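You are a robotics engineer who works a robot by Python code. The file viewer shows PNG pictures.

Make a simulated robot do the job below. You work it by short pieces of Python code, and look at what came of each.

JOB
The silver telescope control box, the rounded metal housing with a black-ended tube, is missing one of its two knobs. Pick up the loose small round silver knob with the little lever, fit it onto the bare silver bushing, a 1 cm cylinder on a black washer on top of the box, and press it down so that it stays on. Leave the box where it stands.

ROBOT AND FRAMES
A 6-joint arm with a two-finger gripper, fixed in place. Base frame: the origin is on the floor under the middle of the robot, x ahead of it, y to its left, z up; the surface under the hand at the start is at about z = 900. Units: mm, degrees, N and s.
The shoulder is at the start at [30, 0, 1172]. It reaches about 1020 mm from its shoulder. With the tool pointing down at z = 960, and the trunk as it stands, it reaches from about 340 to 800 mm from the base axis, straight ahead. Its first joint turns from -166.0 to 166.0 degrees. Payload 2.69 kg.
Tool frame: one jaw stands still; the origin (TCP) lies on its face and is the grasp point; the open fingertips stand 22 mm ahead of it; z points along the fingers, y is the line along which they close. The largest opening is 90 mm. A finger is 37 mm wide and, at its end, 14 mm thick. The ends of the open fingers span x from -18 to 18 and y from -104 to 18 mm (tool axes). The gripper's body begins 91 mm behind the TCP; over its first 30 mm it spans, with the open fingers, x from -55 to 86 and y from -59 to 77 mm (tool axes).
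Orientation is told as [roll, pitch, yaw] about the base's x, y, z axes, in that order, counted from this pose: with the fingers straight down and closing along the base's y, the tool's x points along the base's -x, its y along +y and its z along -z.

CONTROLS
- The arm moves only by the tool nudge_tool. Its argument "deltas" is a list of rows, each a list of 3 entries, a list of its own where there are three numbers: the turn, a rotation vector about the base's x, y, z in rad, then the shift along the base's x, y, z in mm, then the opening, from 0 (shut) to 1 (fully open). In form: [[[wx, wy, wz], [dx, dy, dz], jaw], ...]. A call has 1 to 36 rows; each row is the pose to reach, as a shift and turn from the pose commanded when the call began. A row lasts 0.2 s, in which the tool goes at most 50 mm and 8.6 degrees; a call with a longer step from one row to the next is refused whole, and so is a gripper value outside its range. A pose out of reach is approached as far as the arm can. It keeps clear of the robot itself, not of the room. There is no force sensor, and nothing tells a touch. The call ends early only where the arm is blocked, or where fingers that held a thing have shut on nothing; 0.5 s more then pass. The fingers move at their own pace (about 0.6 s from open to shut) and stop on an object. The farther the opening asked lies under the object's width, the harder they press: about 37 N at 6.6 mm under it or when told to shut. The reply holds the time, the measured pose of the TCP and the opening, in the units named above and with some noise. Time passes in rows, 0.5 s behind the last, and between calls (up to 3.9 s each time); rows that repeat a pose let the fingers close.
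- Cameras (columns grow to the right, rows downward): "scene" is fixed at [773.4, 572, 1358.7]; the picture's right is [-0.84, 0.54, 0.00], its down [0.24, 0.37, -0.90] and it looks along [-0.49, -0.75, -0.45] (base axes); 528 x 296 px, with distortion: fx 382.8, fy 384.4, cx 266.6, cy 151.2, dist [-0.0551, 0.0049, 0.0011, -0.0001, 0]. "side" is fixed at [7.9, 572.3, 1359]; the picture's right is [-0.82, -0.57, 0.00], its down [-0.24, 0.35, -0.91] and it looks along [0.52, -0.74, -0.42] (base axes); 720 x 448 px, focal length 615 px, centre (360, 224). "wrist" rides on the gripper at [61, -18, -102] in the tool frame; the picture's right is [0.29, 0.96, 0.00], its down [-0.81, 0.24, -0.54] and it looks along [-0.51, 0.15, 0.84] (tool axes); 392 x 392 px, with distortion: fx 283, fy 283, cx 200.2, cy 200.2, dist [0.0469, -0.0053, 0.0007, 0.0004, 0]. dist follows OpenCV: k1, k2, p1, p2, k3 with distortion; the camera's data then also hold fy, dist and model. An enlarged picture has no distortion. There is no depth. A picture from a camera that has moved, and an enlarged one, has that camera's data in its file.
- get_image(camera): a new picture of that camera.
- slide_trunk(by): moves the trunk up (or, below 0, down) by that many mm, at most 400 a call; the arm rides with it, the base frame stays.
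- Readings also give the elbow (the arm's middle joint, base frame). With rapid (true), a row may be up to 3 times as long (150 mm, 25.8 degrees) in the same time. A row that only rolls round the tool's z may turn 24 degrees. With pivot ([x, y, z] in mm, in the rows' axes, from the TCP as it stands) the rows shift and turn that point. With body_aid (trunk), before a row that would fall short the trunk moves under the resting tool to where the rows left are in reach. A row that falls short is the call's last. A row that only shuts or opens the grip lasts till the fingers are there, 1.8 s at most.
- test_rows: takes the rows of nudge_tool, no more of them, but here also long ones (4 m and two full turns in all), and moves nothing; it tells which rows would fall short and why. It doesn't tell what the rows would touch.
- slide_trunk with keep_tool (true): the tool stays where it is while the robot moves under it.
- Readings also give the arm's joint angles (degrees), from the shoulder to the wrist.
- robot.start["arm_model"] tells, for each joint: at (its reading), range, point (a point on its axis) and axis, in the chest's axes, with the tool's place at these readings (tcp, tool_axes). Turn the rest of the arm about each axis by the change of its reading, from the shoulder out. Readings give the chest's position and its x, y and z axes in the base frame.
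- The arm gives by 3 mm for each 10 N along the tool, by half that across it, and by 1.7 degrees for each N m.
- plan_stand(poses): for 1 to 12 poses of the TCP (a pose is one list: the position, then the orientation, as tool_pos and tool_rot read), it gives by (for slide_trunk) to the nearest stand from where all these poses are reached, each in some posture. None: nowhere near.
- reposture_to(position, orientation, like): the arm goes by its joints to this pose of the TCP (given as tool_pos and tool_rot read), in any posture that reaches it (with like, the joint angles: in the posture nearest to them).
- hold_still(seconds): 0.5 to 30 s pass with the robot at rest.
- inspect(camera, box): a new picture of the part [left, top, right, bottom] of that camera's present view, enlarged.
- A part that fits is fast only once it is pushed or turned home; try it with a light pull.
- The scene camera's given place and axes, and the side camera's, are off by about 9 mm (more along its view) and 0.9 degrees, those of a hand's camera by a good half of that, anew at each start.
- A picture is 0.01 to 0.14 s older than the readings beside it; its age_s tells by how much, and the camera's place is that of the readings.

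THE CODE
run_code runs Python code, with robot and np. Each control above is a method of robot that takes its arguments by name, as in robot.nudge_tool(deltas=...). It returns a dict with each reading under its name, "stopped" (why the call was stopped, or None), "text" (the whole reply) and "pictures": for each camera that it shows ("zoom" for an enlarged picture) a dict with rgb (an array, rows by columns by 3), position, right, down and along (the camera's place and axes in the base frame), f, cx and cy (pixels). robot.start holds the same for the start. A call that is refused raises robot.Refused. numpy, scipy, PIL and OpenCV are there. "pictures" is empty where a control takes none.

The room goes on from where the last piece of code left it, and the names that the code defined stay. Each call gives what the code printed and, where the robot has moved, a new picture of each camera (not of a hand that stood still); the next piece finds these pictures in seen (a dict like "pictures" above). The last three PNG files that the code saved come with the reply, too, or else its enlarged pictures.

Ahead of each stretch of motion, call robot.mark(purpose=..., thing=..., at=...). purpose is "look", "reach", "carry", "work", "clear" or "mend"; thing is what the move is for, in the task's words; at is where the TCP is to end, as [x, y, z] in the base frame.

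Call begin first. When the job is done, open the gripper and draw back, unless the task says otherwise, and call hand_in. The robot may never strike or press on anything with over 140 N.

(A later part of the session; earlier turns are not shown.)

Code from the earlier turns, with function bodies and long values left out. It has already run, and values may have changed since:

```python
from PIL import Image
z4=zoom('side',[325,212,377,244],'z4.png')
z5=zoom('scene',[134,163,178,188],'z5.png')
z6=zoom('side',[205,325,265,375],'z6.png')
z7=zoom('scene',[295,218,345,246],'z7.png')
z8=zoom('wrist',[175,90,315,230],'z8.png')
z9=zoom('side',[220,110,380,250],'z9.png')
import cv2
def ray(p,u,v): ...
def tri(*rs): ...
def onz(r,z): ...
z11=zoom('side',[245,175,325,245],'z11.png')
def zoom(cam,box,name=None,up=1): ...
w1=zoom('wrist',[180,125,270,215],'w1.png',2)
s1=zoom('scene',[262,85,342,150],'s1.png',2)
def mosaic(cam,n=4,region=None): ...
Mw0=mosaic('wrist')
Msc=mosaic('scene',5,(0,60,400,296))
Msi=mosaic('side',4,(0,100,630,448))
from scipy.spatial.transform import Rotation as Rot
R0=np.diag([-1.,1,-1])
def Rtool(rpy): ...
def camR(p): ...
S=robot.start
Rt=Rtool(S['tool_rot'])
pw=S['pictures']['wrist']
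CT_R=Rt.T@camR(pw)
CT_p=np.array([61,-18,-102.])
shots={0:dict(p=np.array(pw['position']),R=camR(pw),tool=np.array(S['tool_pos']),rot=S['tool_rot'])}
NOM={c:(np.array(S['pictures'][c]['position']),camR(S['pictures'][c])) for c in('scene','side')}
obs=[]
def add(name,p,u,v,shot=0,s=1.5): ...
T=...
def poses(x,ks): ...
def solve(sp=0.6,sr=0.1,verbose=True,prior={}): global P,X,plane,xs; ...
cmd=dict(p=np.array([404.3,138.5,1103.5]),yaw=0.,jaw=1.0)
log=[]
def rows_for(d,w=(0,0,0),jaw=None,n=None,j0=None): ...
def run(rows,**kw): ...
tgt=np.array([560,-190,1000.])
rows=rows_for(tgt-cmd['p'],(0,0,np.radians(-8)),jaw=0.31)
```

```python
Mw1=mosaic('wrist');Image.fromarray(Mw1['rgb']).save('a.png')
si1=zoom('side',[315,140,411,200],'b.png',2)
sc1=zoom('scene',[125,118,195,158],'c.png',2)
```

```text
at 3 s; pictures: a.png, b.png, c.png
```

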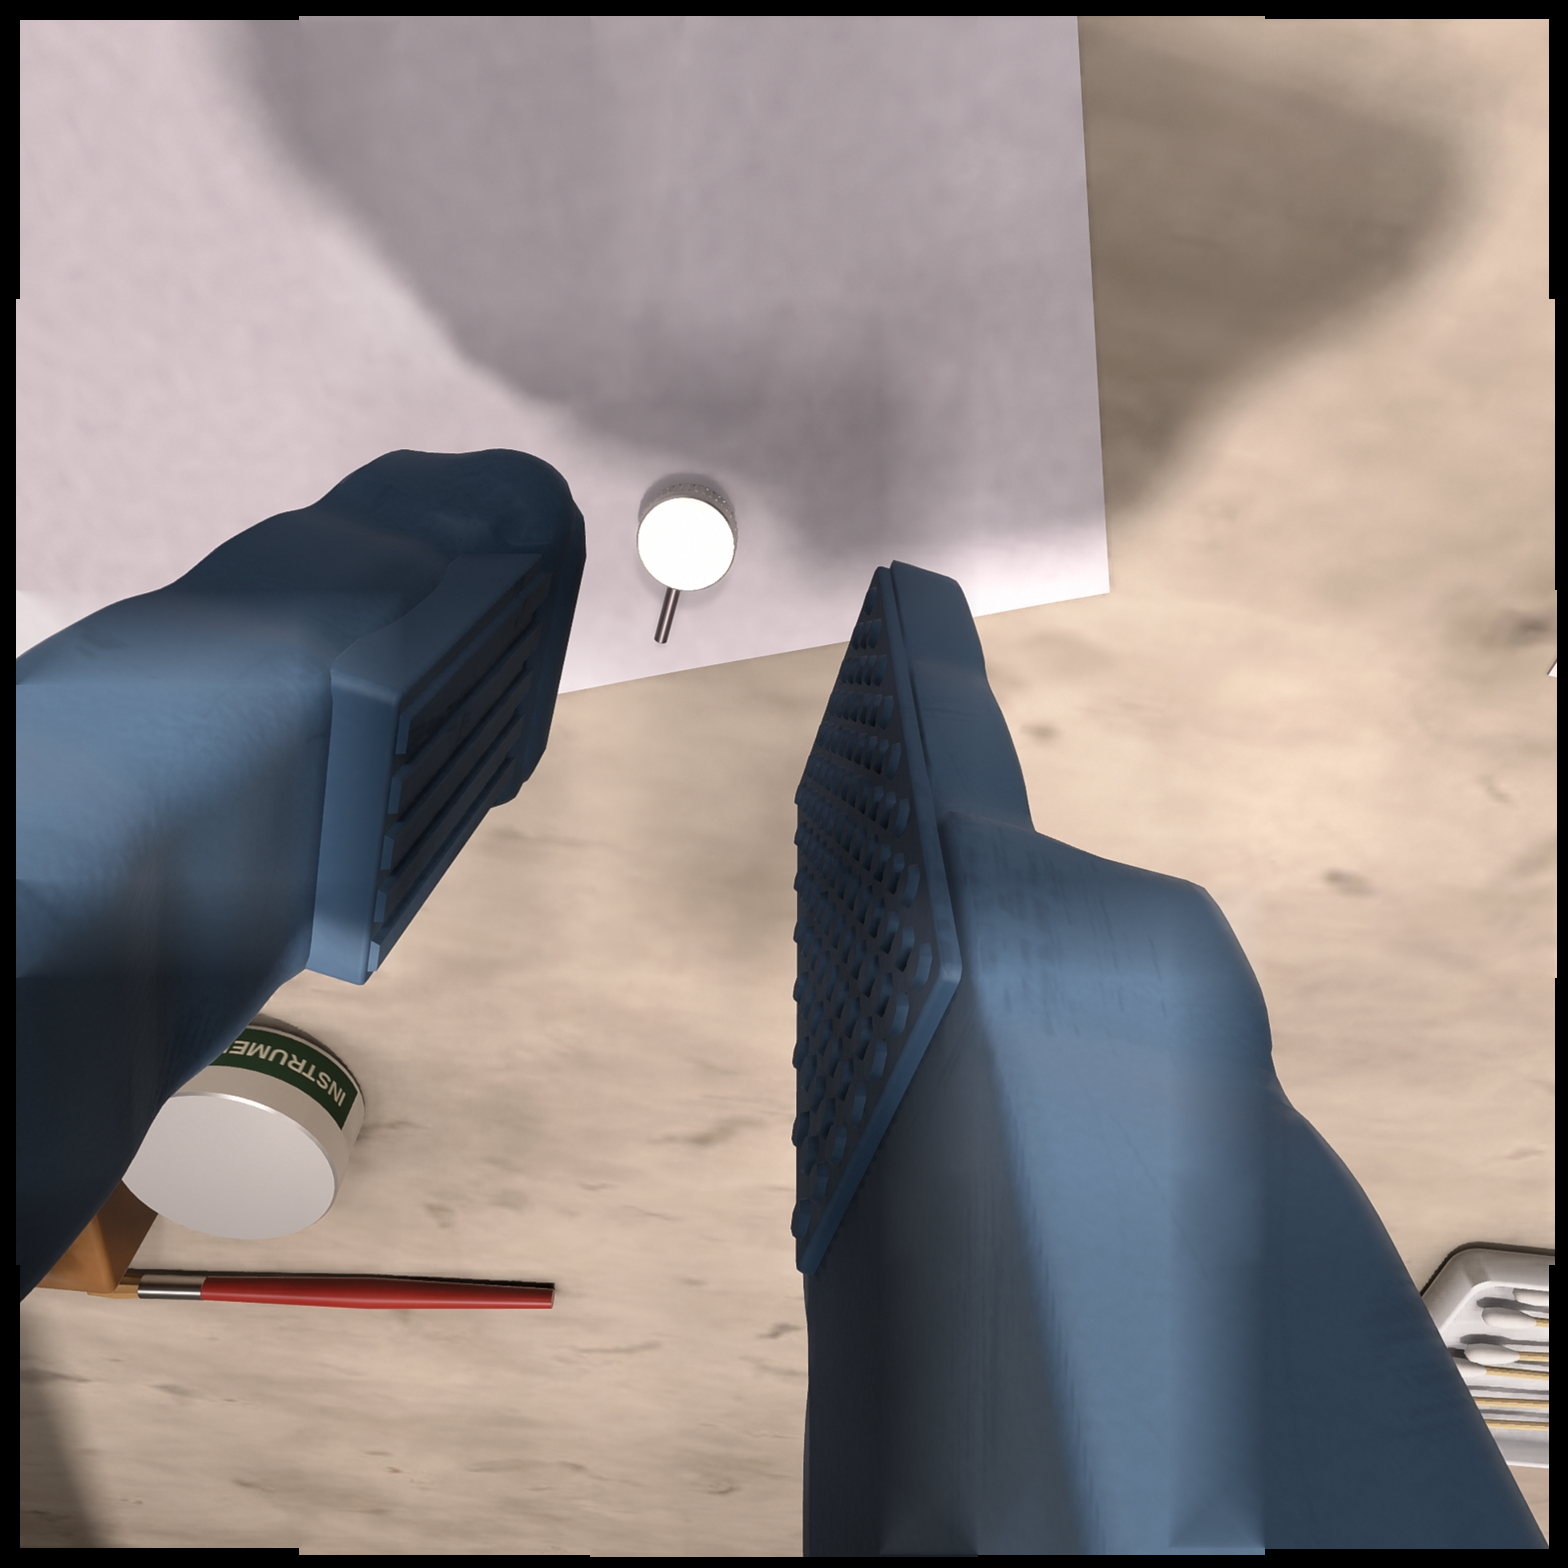

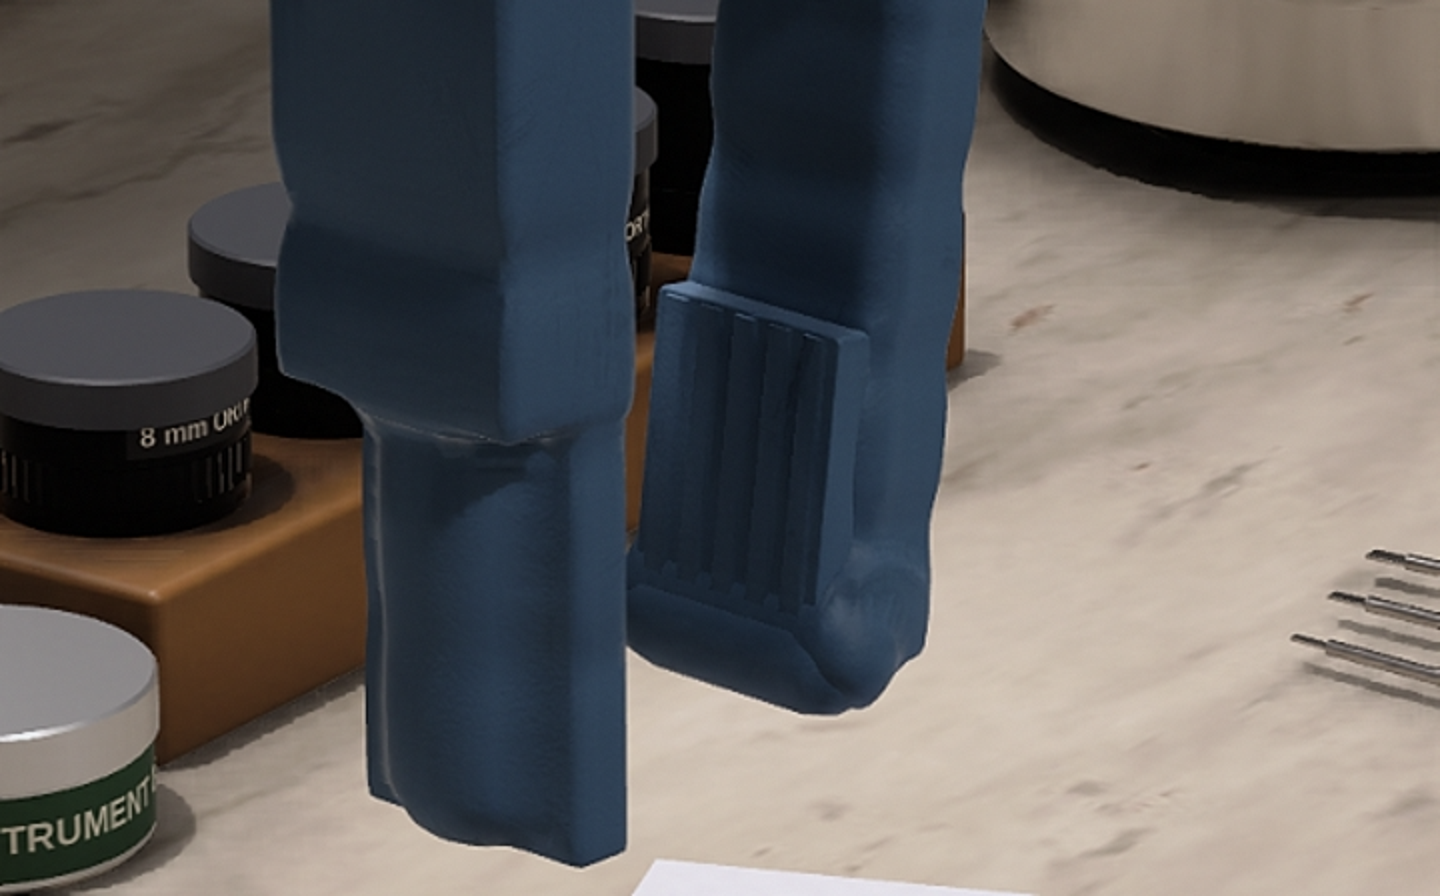

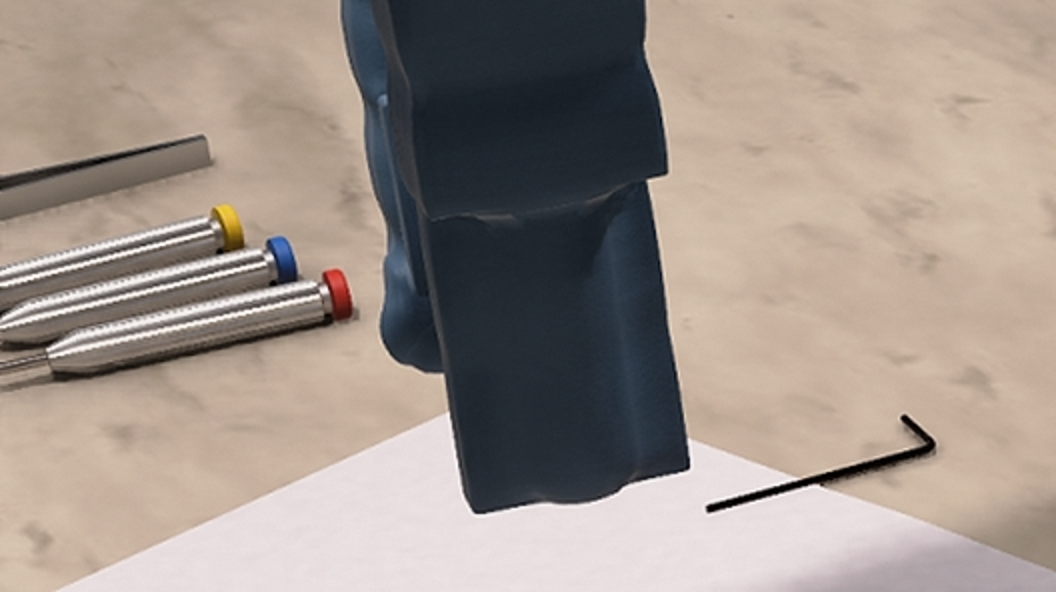

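```python
add('knob',Mw1,686.5,544,1);add('lev',Mw1,661,641,1,s=2);add('pB2',Mw1,1110,593,1)
add('F1',si1,626/2,851/2,1,s=2);add('F2',si1,583/2,867/2,1,s=2);add('F3',si1,369/2,794/2,1,s=3)
add('F2',sc1,690/2,469/2,1,s=2);add('F3',sc1,474/2,514/2,1,s=2)
def campose(p,k=None): return P[p['cam'],k] if p['cam']=='wrist' else P[p['cam']]
def proj(p,Xw,k=None):
    o,R=campose(p,k);q=(np.asarray(Xw,float)-o)@R
    return np.stack([q[...,0]/q[...,2]*p['f']+p['cx'],q[...,1]/q[...,2]*p['f']+p['cy']],-1)
def cray(p,u,v,k=None):
    o,R=campose(p,k);d=R@[(u-p['cx'])/p['f'],(v-p['cy'])/p['f'],1];return o,d/np.linalg.norm(d)
def totool(Xw,k): t,Q=P['tool',k];return (np.asarray(Xw)-t)@Q
def fromtool(Xt,k): t,Q=P['tool',k];return np.asarray(Xt)@Q.T+t
solve()
RES=0.4
gx,gy=np.meshgrid(np.arange(300,930,RES),np.arange(-500,420,RES),indexing='ij')
def ortho(p,k,zf):
    G=np.stack([gx,gy,zf(gx,gy)],-1);uv=(proj(p,G,k)-.5).astype(np.float32)
    return cv2.remap(p['rgb'],uv[...,0],uv[...,1],cv2.INTER_LINEAR)
pp=np.array([X[n] for n in X if n[0]=='p']);co=np.linalg.lstsq(np.c_[np.ones(len(pp)),pp[:,:2]],pp[:,2],rcond=None)[0]
zf=lambda x,y:co[0]+co[1]*x+co[2]*y-0.5
views=[(Msi,0),(Msc,0),(Mw0,0),(Mw1,1)]
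O=[ortho(p,k,zf) for p,k in views]
Image.fromarray(np.vstack([np.hstack(O[:2]),np.hstack(O[2:])])).resize((1840,1260)).save('a.png')
```

```text
it 8 n 59 rms 0.42246124333232066
scene [ 1.31  4.2  -4.95 -0.06  0.04  1.33] 
side [  3.4   -3.79 -12.73   0.09  -0.05   0.14] 
wrist [-2.12 -0.37  1.62  0.17  0.   -0.1 ] sd [2.47 2.47 2.88 0.25 0.2  0.18] 
plane 900.0 20.0 [0. 0.]
shot 0 [ 0.18 -0.22  0.04 -0.01  0.   -0.03] tool [ 404.5   139.08 1103.74] read [ 403.8  137.5 1102.9]
shot 1 [-0.12  0.16 -0.08  0.01  0.01  0.04] tool [ 559.32 -191.33 1000.93] read [ 559.3 -191.6 1000.1]
F1 [21.32  2.12 16.6 ] [0.09 0.24 0.2 ]
F2 [21.41  9.25 16.29] [0.12 0.38 0.11 0.42 0.42]
F3 [-10.75   9.63  16.06] [0.45 0.59 0.32 0.45]
L1 [447.07 242.87 958.14] [0.21 0.51 0.43]
L2 [450.16 250.89 957.01] [0.71 1.47 1.67]
L3 [475.06 243.18 957.1 ] [0.39 0.73 0.32]
L4 [471.95 234.81 957.77] [1.04 0.75 1.41]
bush [445.65 191.97 966.12] [0.44 0.56]
k2 [418.2  221.17 962.37] [1.05 0.56 0.22]
knob [ 565.66 -211.34  914.58] [0.55 0.13 0.49]
lev [ 587.03 -214.38  908.51] [0.29 0.11 0.22]
lev2 [415.24 200.14 956.52] [0.72 0.46 1.03]
pA1 [357.84 106.5  907.11] [0.53 0.8  0.84]
pA2 [576.3   92.72 906.38] [0.32 0.35]
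pA3 [567.9  -46.33 906.81] [0.38 0.17 0.37]
pA4 [349.42 -31.69 908.01] [0.36 0.27]
pB1 [ 425.73 -187.96  905.95] [0.09 0.08]
pB2 [ 565.45 -134.66  907.23] [1.03 0.77 0.68]
pB3 [ 641.46 -340.6   906.73] [0.34 0.33]
pB4 [ 501.7  -391.69  907.59] [0.13 0.11]
pC [547.84 347.21 905.85] [0.08 0.06]
at 3 s; pictures: a.png
```

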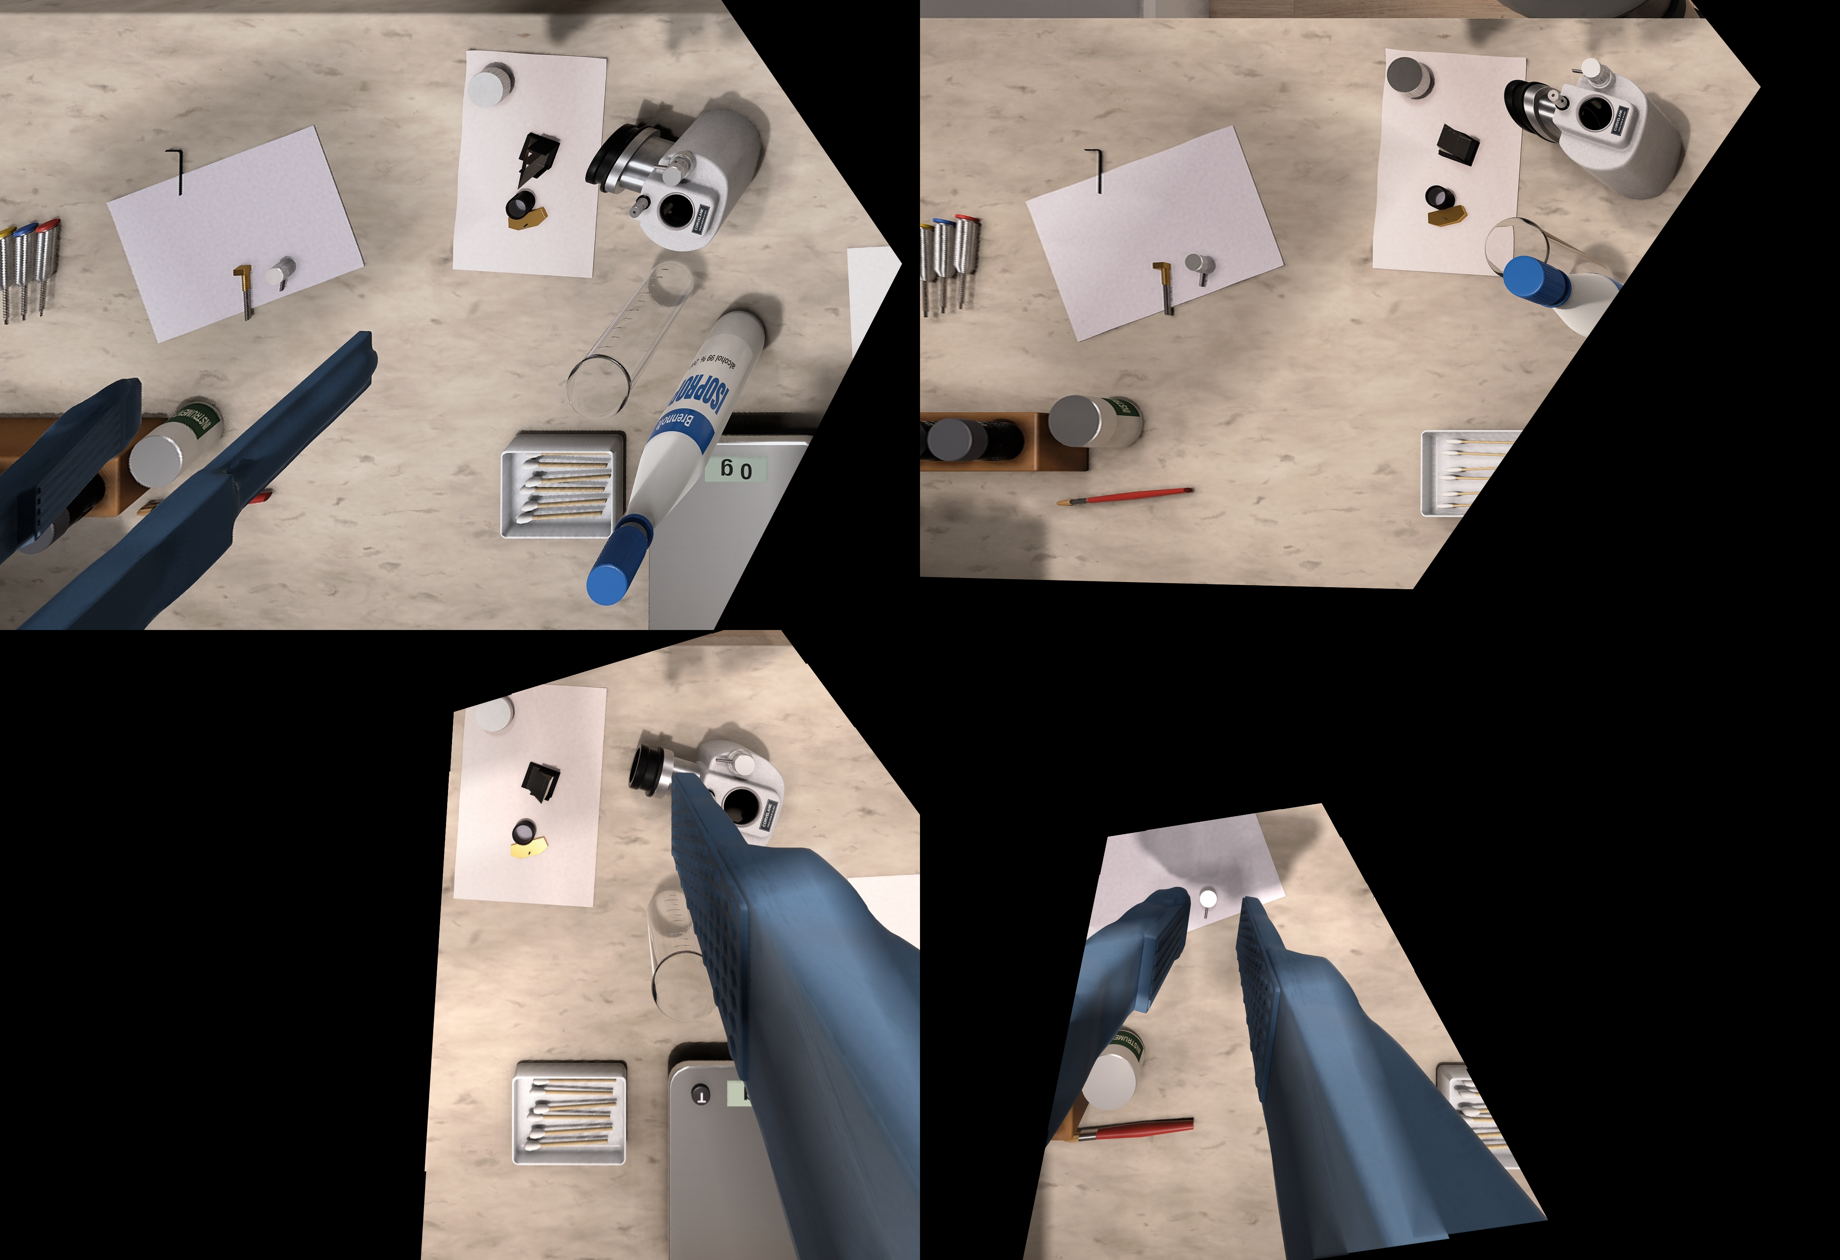

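```python
def prep(o):
    f=o.astype(np.float32);g=np.log(f.mean(2)+5)
    hp=cv2.GaussianBlur(g,(0,0),1.5)-cv2.GaussianBlur(g,(0,0),7)
    b=cv2.GaussianBlur(f,(0,0),2)+1
    m=(b[...,0]/b[...,2]>1.13)&(b[...,0]/b[...,2]<1.6)&(b[...,1]/b[...,2]>1.05)&(b.mean(2)>70)&(np.abs(hp)<0.2)&(gx>335)&(gx<925)
    return hp,cv2.erode(m.astype(np.uint8),np.ones((15,15)))>0
def texmatch(views,zf,h=36,s=8,step=60):
    global obs
    obs[:]=[o for o in obs if o[0][0]!='t']
    HP=[prep(ortho(p,k,zf)) for p,k in views];cnt=np.zeros(len(views),int)
    for i in range(h+s,gx.shape[0]-h-s,step):
        for j in range(h+s,gx.shape[1]-h-s,step):
            ok=[a for a,(hp,m) in enumerate(HP) if m[i-h:i+h+1,j-h:j+h+1].all()]
            if len(ok)<2: continue
            ref=1 if 1 in ok else ok[0];tp=HP[ref][0][i-h:i+h+1,j-h:j+h+1];L=[(ref,0,0)]
            for a in ok:
                if a==ref: continue
                c=cv2.matchTemplate(HP[a][0][i-h-s:i+h+s+1,j-h-s:j+h+s+1],tp,cv2.TM_CCOEFF_NORMED)
                u,v=np.unravel_index(c.argmax(),c.shape)
                if c.max()<0.8 or min(u,v)==0 or max(u,v)==2*s: continue
                g=np.array([c[u+1,v]-c[u-1,v],c[u,v+1]-c[u,v-1]])/2;xy=(c[u+1,v+1]+c[u-1,v-1]-c[u+1,v-1]-c[u-1,v+1])/4
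                Hh=np.array([[c[u+1,v]+c[u-1,v]-2*c[u,v],xy],[xy,c[u,v+1]+c[u,v-1]-2*c[u,v]]]);d=-np.linalg.solve(Hh,g)
                L.append((a,u-s+d[0],v-s+d[1]))
            if len(L)<2: continue
            for a,du,dv in L:
                x,y=gx[i,j]+du*RES,gy[i,j]+dv*RES;p,k=views[a];uv=proj(p,[x,y,zf(x,y)],k);add(f't{i}_{j}',p,*uv,k,s=0.5);cnt[a]+=1
    print('matches',cnt)
texmatch(views,zf)
PR={'F2':[(0,16.1,.3)],'F3':[(0,-16.1,.3)]}
solve(prior=PR)
```

```text
matches [226 224  67  38]
it 12 n 614 rms 0.1771538334607897
scene [-3.47  6.09 -8.16 -0.13  0.07  1.35] 
side [ -0.08  -4.61 -11.95   0.03  -0.09   0.16] 
wrist [-3.29  2.94  5.21  0.08  0.02 -0.24] sd [2.32 1.59 2.25 0.12 0.12 0.13] 
plane 904.02645139191 2.682073806609367 [ 0.87 -0.83]
shot 0 [-0.01 -0.34  0.25  0.03  0.02 -0.17] tool [ 404.31  138.96 1103.95] read [ 403.8  137.5 1102.9]
shot 1 [-0.06  0.27 -0.29 -0.03 -0.    0.19] tool [ 559.38 -191.21 1000.72] read [ 559.3 -191.6 1000.1]
F1 [16.19  2.45 17.99] [0.03 0.11 0.05]
F2 [16.17  9.59 17.84] [0.42 0.19 0.17 0.43 0.42]
F3 [-16.1    9.95  17.61] [0.25 0.42 0.14 0.37]
L1 [452.44 243.4  956.52] [0.28 0.51 0.51]
L2 [455.54 251.45 955.4 ] [0.79 1.46 1.75]
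L3 [480.52 243.72 955.5 ] [0.4  0.68 0.32]
L4 [477.4  235.33 956.16] [0.96 0.76 1.33]
bush [450.98 192.31 964.46] [0.24 0.31]
k2 [423.46 221.59 960.7 ] [0.84 0.43 0.11]
knob [ 571.13 -211.69  912.64] [0.49 0.65 0.35]
lev [ 592.54 -214.65  906.6 ] [0.14 0.44 0.32]
lev2 [420.49 200.54 954.85] [0.83 0.62 1.03]
pA1 [362.95 106.67 905.13] [0.58 0.81 1.18]
pA2 [582.35  92.73 904.35] [0.5  0.54]
pA3 [573.54 -46.58 905.  ] [0.85 0.64 0.55]
pA4 [354.33 -31.89 905.97] [0.04 0.03]
pB1 [ 430.79 -188.34  903.89] [0.17 0.13]
pB2 [ 570.68 -134.82  905.26] [0.77 0.44 0.46]
pB3 [ 646.91 -340.91  904.77] [0.41 0.4 ]
pB4 [ 506.84 -392.22  905.5 ] [0.33 0.29]
pC [553.7  348.18 904.04] [0.07 0.06]
at 3 s; pictures: none, as the robot has not moved
```

```python
for n,a,b in(('padtop+x',(398,700),(840,338)),('padbot+x',(541,554),(815,605)),('padtop-x',(365,982),(660,290)),('padtopback',(332,668),(868,335))):
    Xw,e=tri(cray(Mw1,*a,1),cray(si1,b[0]/2,b[1]/2));print(n,totool(Xw,1),e)
def toolray(p,u,v,k):
    o,d=cray(p,u,v,k);t,Q=P['tool',k];return (o-t)@Q,d@Q
def atax(r,ax,val): o,d=r;return o+d*(val-o[ax])/d[ax]
for uv in((585,550),(565,650),(546,748)):
    r_=toolray(Mw1,*uv,1);print('wrist edge',[atax(r_,2,z) for z in(5,10,15)])
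for uv in((660,668),(720,690),(790,711),(650,587),(790,630)):
    r_=toolray(si1,uv[0]/2,uv[1]/2,1);print('side edge',[atax(r_,1,y) for y in(-32,-36,-40)])
for uv in((440,372),(410,368),(382,335)):
    r_=toolray(sc1,uv[0]/2,uv[1]/2,1);print('scene edge',[atax(r_,1,y) for y in(-32,-36,-40)])
for uv in((879,568),(838,680),(797,795)):
    r_=toolray(Mw1,*uv,1);print('fixed pad edge',atax(r_,2,18))
print('knob in tool',totool(X['knob'],1),totool(X['lev'],1))
print('rod',tri(cray(z4,228,53),cray(z5,1,161)),tri(cray(z4,556,156),cray(z5,254,93)))
wk=zoom('wrist',[140,105,205,170],'a.png',2)
sk=zoom('side',[315,95,415,205],'b.png',2)
wj=zoom('wrist',[70,100,180,210],'c.png',2)
```

```text
padtop+x [ 13.59 -35.42 -31.34] [0.03 0.03]
padbot+x [ 13.58 -31.71  -0.77] [0.1 0.1]
padtop-x [-13.25 -35.27 -30.76] [0.14 0.14]
padtopback [ 14.01 -39.98 -30.55] [0.21 0.21]
wrist edge [array([ 12.88, -28.53,   5.  ]), array([ 10.86, -28.95,  10.  ]), array([  8.83, -29.38,  15.  ])]
wrist edge [array([  2.  , -28.42,   5.  ]), array([ -0.55, -28.84,  10.  ]), array([ -3.09, -29.27,  15.  ])]
wrist edge [array([ -9.8 , -28.25,   5.  ]), array([-12.91, -28.66,  10.  ]), array([-16.02, -29.07,  15.  ])]
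side edge [array([-10.47, -32.  ,  13.04]), array([-14.17, -36.  ,  15.13]), array([-17.86, -40.  ,  17.21])]
side edge [array([ -1.2 , -32.  ,  13.32]), array([ -4.84, -36.  ,  15.4 ]), array([ -8.48, -40.  ,  17.49])]
side edge [array([  9.5 , -32.  ,  13.07]), array([  5.92, -36.  ,  15.15]), array([  2.33, -40.  ,  17.24])]
side edge [array([-12.  , -32.  ,   3.57]), array([-15.71, -36.  ,   5.61]), array([-19.41, -40.  ,   7.64])]
side edge [array([  9.45, -32.  ,   3.32]), array([  5.86, -36.  ,   5.35]), array([  2.28, -40.  ,   7.39])]
scene edge [array([-12.44, -32.  ,  12.52]), array([-11.95, -36.  ,  14.29]), array([-11.45, -40.  ,  16.05])]
scene edge [array([-16.75, -32.  ,  10.87]), array([-16.27, -36.  ,  12.63]), array([-15.79, -40.  ,  14.38])]
scene edge [array([-20.  , -32.  ,   4.55]), array([-19.53, -36.  ,   6.28]), array([-19.07, -40.  ,   8.01])]
fixed pad edge [14.95  1.25 18.  ]
fixed pad edge [ 0.84  1.16 18.  ]
fixed pad edge [-15.45   1.18  18.  ]
knob in tool [-14.52 -19.12  87.97] [-36.15 -19.17  93.99]
rod (array([ 621.14, -247.38,  907.08]), array([0.04, 0.04])) (array([ 569.32, -248.64,  905.01]), array([0.11, 0.11]))
at 3 s; pictures: a.png, b.png, c.png
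```

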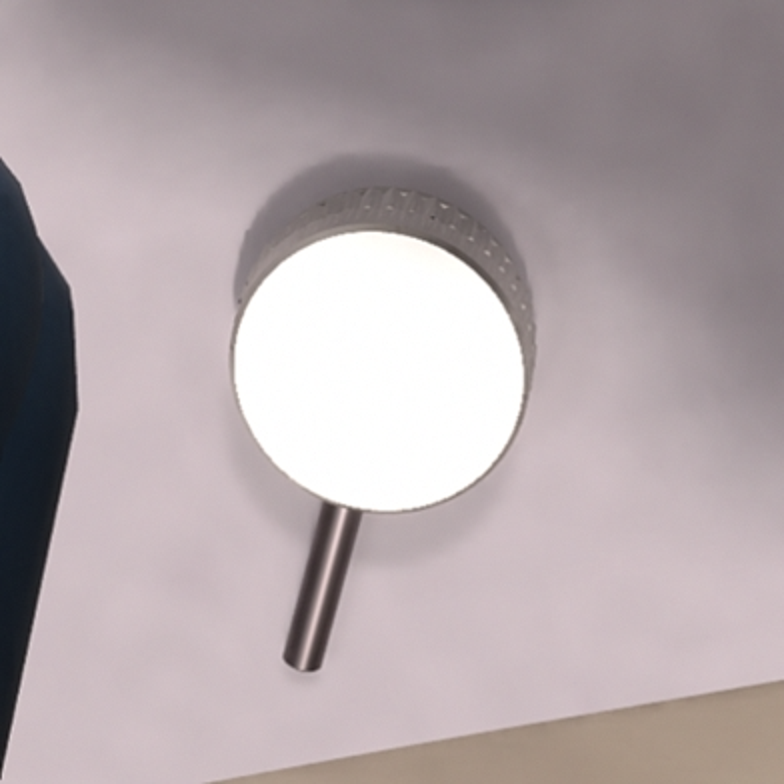

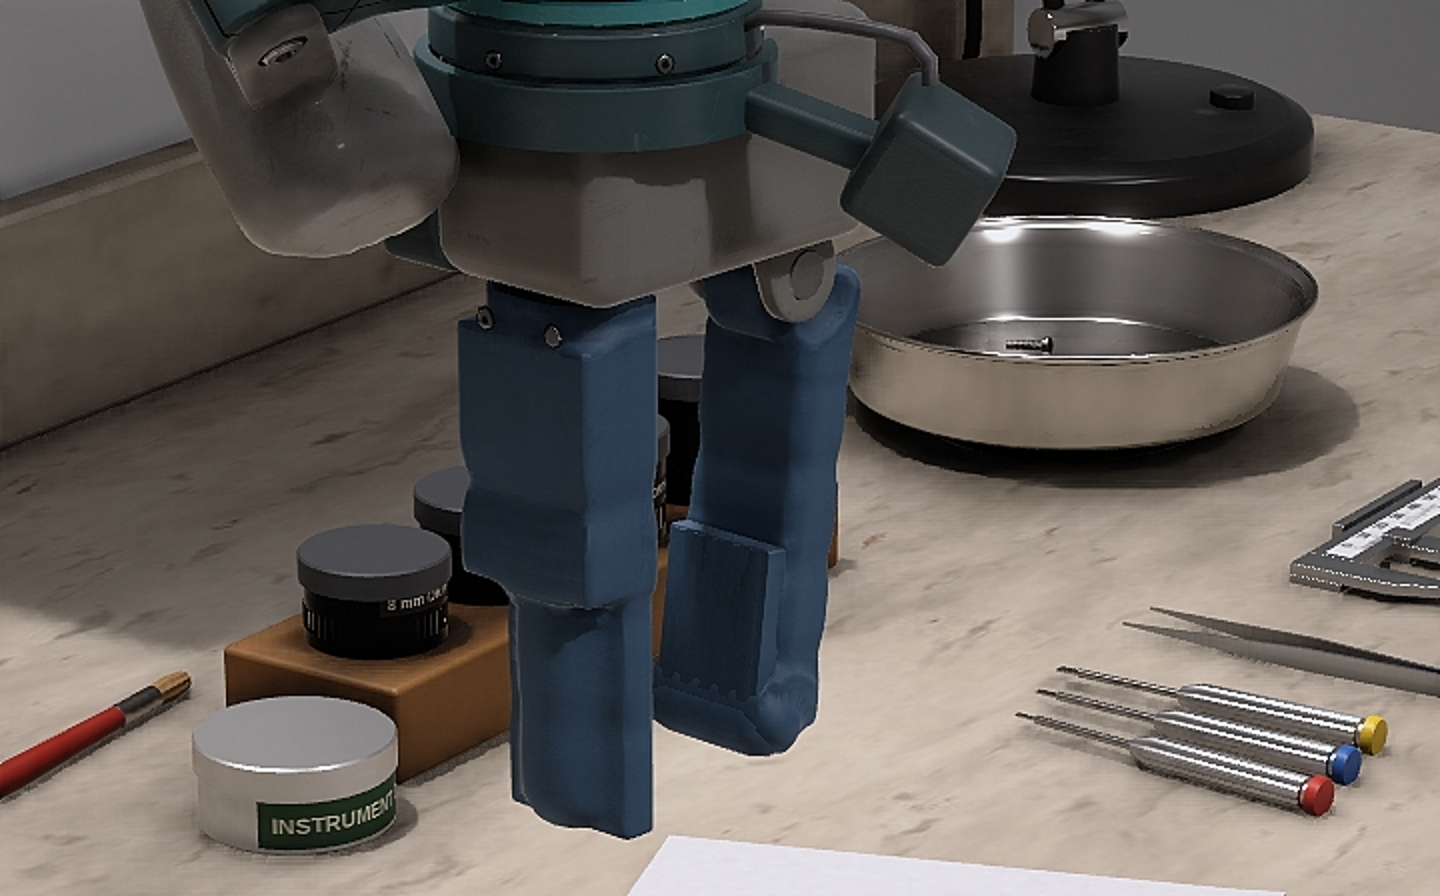

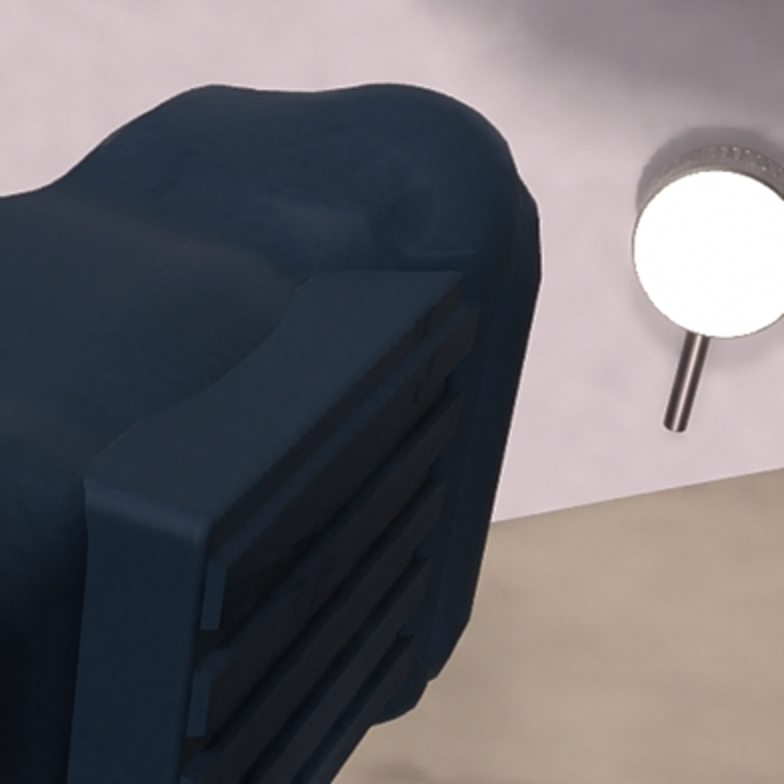

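```python
PR={'F2':[(0,16.1,.3),(2,22,.3)],'F3':[(0,-16.1,.3),(2,22,.3)]}
solve(prior=PR,sr=0.15)
for xx in(14,17,20,23):
    print(xx,atax(toolray(sk,808/2,275/2,1),0,xx),atax(toolray(dict(z9,cam='side'),427,58,0),0,xx))
def crop(p,box,s,name):
    im=Image.fromarray(p['rgb']).crop(box);im=im.resize((im.width*s,im.height*s),Image.BICUBIC)
    a=(np.clip(np.array(im)/255.*2.0,0,1)**0.8*255).astype(np.uint8);Image.fromarray(a).save(name)
    return dict(p,rgb=a,f=p['f']*s,cx=(p['cx']-box[0])*s,cy=(p['cy']-box[1])*s)
cA=crop(Msi,(1250,600,1450,780),5,'a.png')
cB=crop(s1,(100,30,240,150),7,'b.png')
cC=crop(si1,(290,220,490,380),5,'c.png')
```

```text
it 12 n 614 rms 0.17690557052097927
scene [-3.6   9.58 -6.43 -0.14  0.08  1.33] 
side [  0.06  -1.24 -10.38   0.    -0.1    0.16] 
wrist [-3.45  0.69  8.68  0.08  0.03 -0.22] sd [2.32 0.74 0.58 0.14 0.14 0.14] 
plane 899.870864107398 0.6176922028578887 [ 0.7  -0.48]
shot 0 [-0.04 -0.31  0.38  0.03  0.02 -0.16] tool [ 404.29  138.99 1104.07] read [ 403.8  137.5 1102.9]
shot 1 [-0.03  0.23 -0.31 -0.03  0.    0.21] tool [ 559.41 -191.26 1000.7 ] read [ 559.3 -191.6 1000.1]
F1 [16.18  2.34 22.19] [0.03 0.08 0.03]
F2 [16.17  9.49 22.01] [0.4  0.2  0.16 0.39 0.41]
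F3 [-16.11   9.74  21.94] [0.09 0.59 0.07 0.35]
L1 [452.4  243.4  952.47] [0.28 0.51 0.51]
L2 [455.5  251.45 951.35] [0.79 1.46 1.75]
L3 [480.48 243.72 951.45] [0.4  0.68 0.32]
L4 [477.36 235.32 952.11] [0.97 0.77 1.33]
bush [450.94 192.29 960.39] [0.24 0.3 ]
k2 [423.41 221.58 956.65] [0.84 0.43 0.11]
knob [ 571.12 -211.8   908.39] [0.5  0.69 0.37]
lev [ 592.54 -214.76  902.35] [0.14 0.47 0.35]
lev2 [420.44 200.52 950.79] [0.83 0.62 1.03]
pA1 [362.88 106.65 901.04] [0.58 0.8  1.19]
pA2 [582.33  92.71 900.21] [0.5  0.54]
pA3 [573.52 -46.63 900.82] [0.85 0.64 0.55]
pA4 [354.26 -31.95 901.83] [0.03 0.03]
pB1 [ 430.74 -188.44  899.68] [0.17 0.14]
pB2 [ 570.66 -134.91  901.04] [0.78 0.43 0.46]
pB3 [ 646.91 -341.03  900.47] [0.41 0.4 ]
pB4 [ 506.82 -392.35  901.21] [0.33 0.29]
pC [553.67 348.22 899.99] [0.07 0.06]
14 [ 14.   -46.31 -82.6 ] [ 14.   -44.93 -82.5 ]
17 [ 17.   -42.87 -83.9 ] [ 17.   -41.2  -83.86]
20 [ 20.   -39.43 -85.19] [ 20.   -37.46 -85.22]
23 [ 23.   -35.99 -86.48] [ 23.   -33.73 -86.59]
at 3 s; pictures: a.png, b.png, c.png
```

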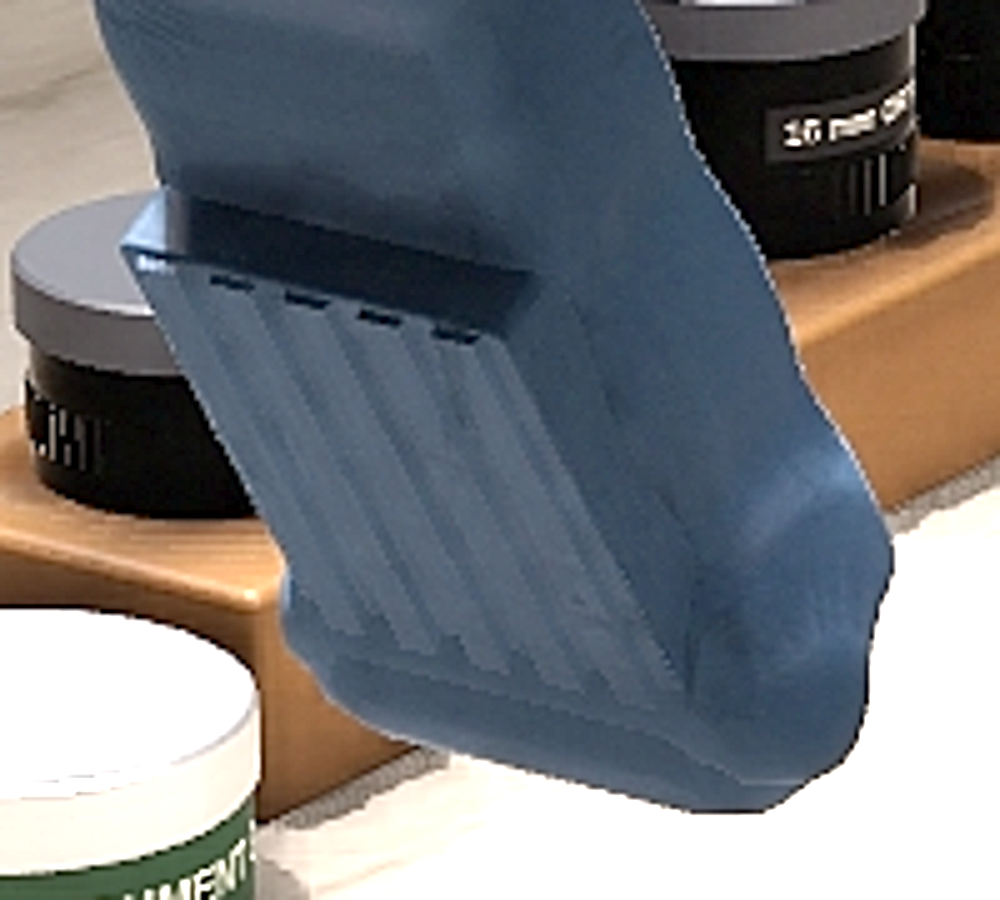

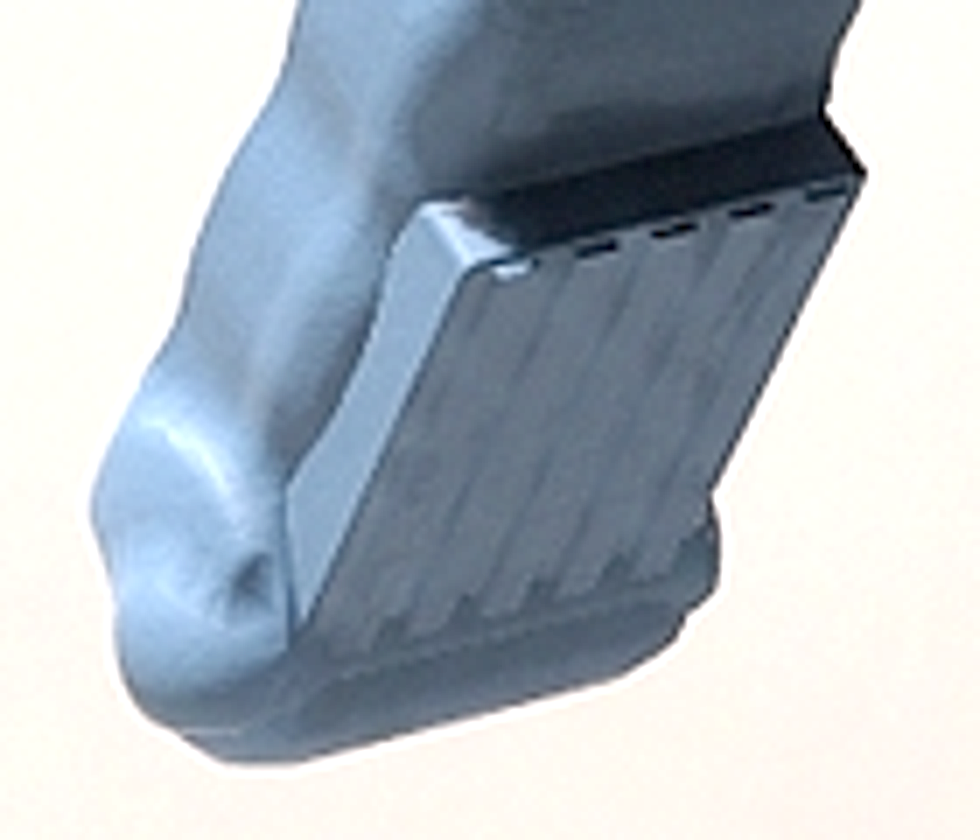

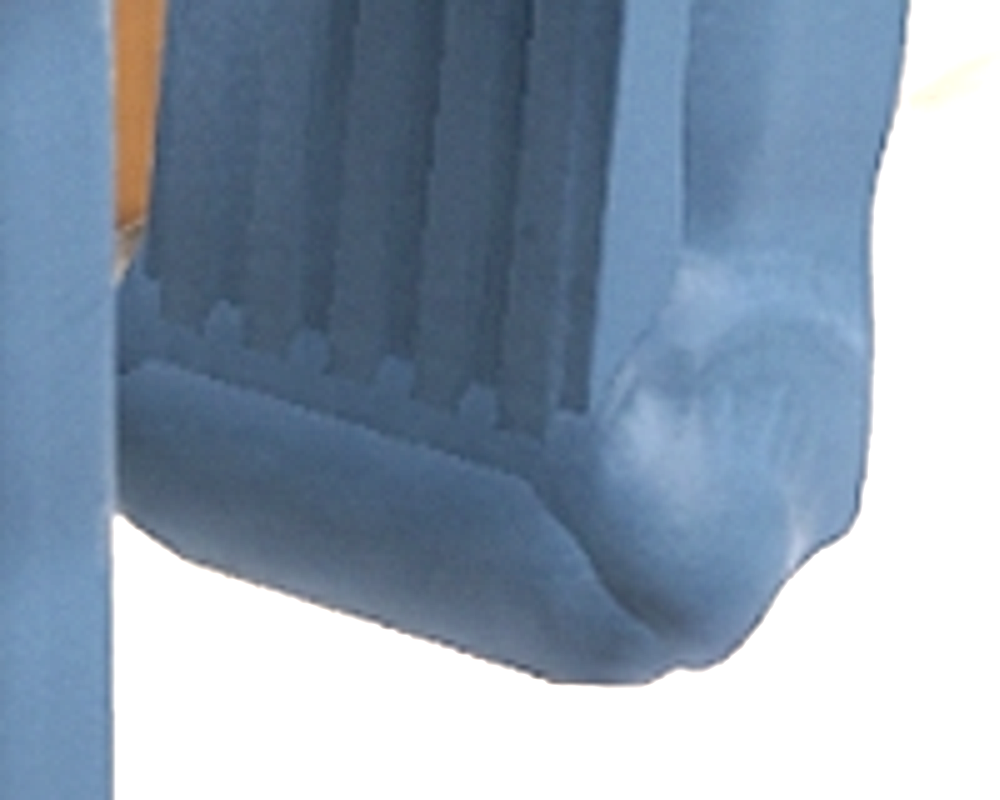

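```python
pts1={};pts0={}
for n,a,b in(('pt+',(398,700),(840,338)),('pb+',(541,554),(815,605)),('pt-',(365,982),(660,290))):
    Xw,e=tri(cray(Mw1,*a,1),cray(si1,b[0]/2,b[1]/2));pts1[n]=totool(Xw,1);print(n,pts1[n],e)
for n,a,b in(('pt+',(497,337),(864,176)),('pt-',(123,247),(470,266))):
    Xw,e=tri(cray(cA,*a),cray(cB,*b));pts0[n]=totool(Xw,0);print(n,pts0[n],e)
pts0['pb+']=atax(toolray(cA,692,692,0),0,13.6);print(pts0['pb+'],atax(toolray(cB,303,635,0),0,-13.4))
a1=(pts1['pt+']+pts1['pt-'])[1:]/2;a0=(pts0['pt+']+pts0['pt-'])[1:]/2;b1=pts1['pb+'][1:];b0=pts0['pb+'][1:]
ang=lambda v:np.arctan2(v[1],v[0])
th=ang(b1-a1)-ang(b0-a0);R2=lambda t:np.array([[np.cos(t),-np.sin(t)],[np.sin(t),np.cos(t)]])
tt=(a1+b1)/2-R2(th)@((a0+b0)/2);piv=np.linalg.solve(np.eye(2)-R2(th),tt);print('angle',np.degrees(th),'pivot',piv)
import matplotlib;matplotlib.use('Agg');import matplotlib.pyplot as plt
plt.figure(figsize=(9,9))
def line(p,uv,k,lab):
    o,d=toolray(p,*uv,k);o=o[1:];d=d[1:]
    if k==0:o=R2(th)@o+tt;d=R2(th)@d
    q=np.array([o,o+d*2000]);plt.plot(q[:,0],q[:,1],label=lab,lw=.8)
line(Mw1,(565,650),1,'wrist sil');line(wj,(478,450),1,'wrist crease');line(cC,(370,620),1,'side1 sil');line(cC,(340,415),1,'side1 crease');line(cC,(355,385),1,'side1 rib end')
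line(cA,(540,772),0,'side0 sil');line(cA,(500,698),0,'side0 crease');line(cB,(460,718),0,'scene0 sil');line(cB,(500,632),0,'scene0 crease');line(sc1,(220,186),1,'scene1 sil')
plt.plot([a1[0],b1[0]],[a1[1],b1[1]],'k');plt.xlim(-55,-15);plt.ylim(30,-10);plt.grid();plt.legend();plt.savefig('a.png')
```

```text
pt+ [ 13.56 -35.58 -27.13] [0.03 0.03]
pb+ [ 13.56 -31.85   3.44] [0.1 0.1]
pt- [-13.28 -35.43 -26.55] [0.13 0.13]
pt+ [ 13.04 -72.78 -31.76] [0.05 0.05]
pt- [-13.37 -72.93 -31.93] [0.06 0.06]
[ 13.6  -89.73  -5.55] [-13.4  -89.31  -5.82]
angle -39.5537019618866 pivot [-47.75 -81.41]
Traceback (most recent call last):
  File "code15", line 11, in <module>
    import matplotlib;matplotlib.use('Agg');import matplotlib.pyplot as plt
    ^^^^^^^^^^^^^^^^^
ModuleNotFoundError: No module named 'matplotlib'
at 3 s; pictures: none, as the robot has not moved
```

```python
im=np.full((1000,1000,3),255,np.uint8);tp=lambda y,z:(int((y+55)*25),int((z+10)*25))
for y in range(-55,-14,5):cv2.line(im,tp(y,-10),tp(y,30),(220,220,220));cv2.putText(im,str(y),tp(y,-9),0,.5,(0,0,0))
for z in range(-10,31,5):cv2.line(im,tp(-55,z),tp(-15,z),(220,220,220));cv2.putText(im,str(z),tp(-55,z),0,.5,(0,0,0))
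LN={}
def line(p,uv,k,lab,c):
    o,d=toolray(p,*uv,k);o=o[1:];d=d[1:]
    if k==0:o=R2(th)@o+tt;d=R2(th)@d
    d=d/np.linalg.norm(d);o=o+d*((np.array([-33,12])-o)@d);LN[lab]=(o,d);print(lab,o,d)
    cv2.line(im,tp(*(o-d*40)),tp(*(o+d*40)),c,1,cv2.LINE_AA);cv2.putText(im,lab,tp(*(o+d*14)),0,.5,c)
r_,b_=(255,0,0),(0,0,255)
line(Mw1,(565,650),1,'wrist sil',r_);line(wj,(478,450),1,'wrist crease',b_);line(cC,(370,620),1,'side1 sil',r_);line(cC,(340,415),1,'side1 crease',b_);line(cC,(355,385),1,'side1 rib end',(0,150,0))
line(cA,(540,772),0,'side0 sil',r_);line(cA,(500,698),0,'side0 crease',b_);line(cB,(460,718),0,'scene0 sil',r_);line(cB,(500,632),0,'scene0 crease',b_);line(sc1,(220,186),1,'scene1 sil',r_)
cv2.line(im,tp(*a1),tp(*b1),(0,0,0),2);Image.fromarray(im).save('a.png')
# outline of the +x side of the nose
for uv in((525,480),(575,540),(605,590),(655,640),(645,683),(550,683),(710,665),(760,620),(790,575),(855,520),(868,340)):
    print(uv,[atax(toolray(cC,*uv,1),0,x)[1:] for x in(9,12,15,18)])
for uv in((540,280),(538,210),(515,165),(470,105),(390,84),(300,93),(215,85),(150,118),(60,183)):
    print('w',uv,[atax(toolray(wj,uv[0]/2,uv[1]/2,1),0,x)[1:] for x in(9,12,15,18)])
```

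```text
wrist sil [-28.82  12.35] [-0.08  1.  ]
wrist crease [3.92 3.08] [0.23 0.97]
side1 sil [-30.78  16.26] [-0.89  0.46]
side1 crease [-34.63   8.79] [-0.89  0.45]
side1 rib end [-35.31   7.44] [-0.89  0.45]
side0 sil [-29.06  13.77] [-0.41  0.91]
side0 crease [-32.35  12.3 ] [-0.42  0.91]
scene0 sil [-29.14  13.81] [-0.42  0.91]
scene0 crease [-32.91  12.04] [-0.43  0.9 ]
scene1 sil [-31.11  16.28] [-0.91  0.4 ]
(525, 480) [array([-32.62,   8.02]), array([-29.27,   6.32]), array([-25.92,   4.62]), array([-22.57,   2.91])]
(575, 540) [array([-36.03,  11.87]), array([-32.66,  10.15]), array([-29.3 ,   8.43]), array([-25.93,   6.71])]
(605, 590) [array([-38.09,  14.87]), array([-34.71,  13.14]), array([-31.34,  11.4 ]), array([-27.96,   9.67])]
(655, 640) [array([-41.53,  18.28]), array([-38.14,  16.53]), array([-34.75,  14.78]), array([-31.36,  13.03])]
(645, 683) [array([-40.87,  20.19]), array([-37.48,  18.43]), array([-34.09,  16.67]), array([-30.7 ,  14.91])]
(550, 683) [array([-34.38,  18.32]), array([-31.02,  16.57]), array([-27.66,  14.82]), array([-24.3 ,  13.07])]
(710, 665) [array([-45.33,  20.59]), array([-41.92,  18.83]), array([-38.52,  17.07]), array([-35.11,  15.3 ])]
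(760, 620) [array([-48.77,  19.37]), array([-45.34,  17.61]), array([-41.92,  15.86]), array([-38.49,  14.1 ])]
(790, 575) [array([-50.82,  17.75]), array([-47.39,  16.  ]), array([-43.95,  14.26]), array([-40.52,  12.51])]
(855, 520) [array([-55.32,  16.33]), array([-51.86,  14.59]), array([-48.41,  12.84]), array([-44.95,  11.1 ])]
(868, 340) [array([-56.09,   7.76]), array([-52.63,   6.05]), array([-49.17,   4.35]), array([-45.71,   2.65])]
w (540, 280) [array([-29.08,  16.56]), array([-28.47,   9.28]), array([-27.87,   2.  ]), array([-27.26,  -5.28])]
w (538, 210) [array([-30.96,  27.26]), array([-30.23,  19.28]), array([-29.51,  11.3 ]), array([-28.78,   3.32])]
w (515, 165) [array([-33.56,  33.87]), array([-32.66,  25.46]), array([-31.76,  17.05]), array([-30.86,   8.64])]
w (470, 105) [array([-38.19,  42.74]), array([-36.99,  33.75]), array([-35.79,  24.76]), array([-34.59,  15.77])]
w (390, 84) [array([-43.49,  42.2 ]), array([-41.95,  33.25]), array([-40.4 ,  24.29]), array([-38.85,  15.34])]
w (300, 93) [array([-47.75,  35.49]), array([-45.92,  26.97]), array([-44.1 ,  18.46]), array([-42.27,   9.94])]
w (215, 85) [array([-52.24,  32.5 ]), array([-50.12,  24.18]), array([-48.01,  15.86]), array([-45.89,   7.54])]
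w (150, 118) [array([-53.52,  24.04]), array([-51.32,  16.27]), array([-49.12,   8.5 ]), array([-46.92,   0.73])]
w (60, 183) [array([-54.17,  11.3 ]), array([-51.93,   4.36]), array([-49.69,  -2.58]), array([-47.44,  -9.51])]
at 3 s; pictures: a.png
```

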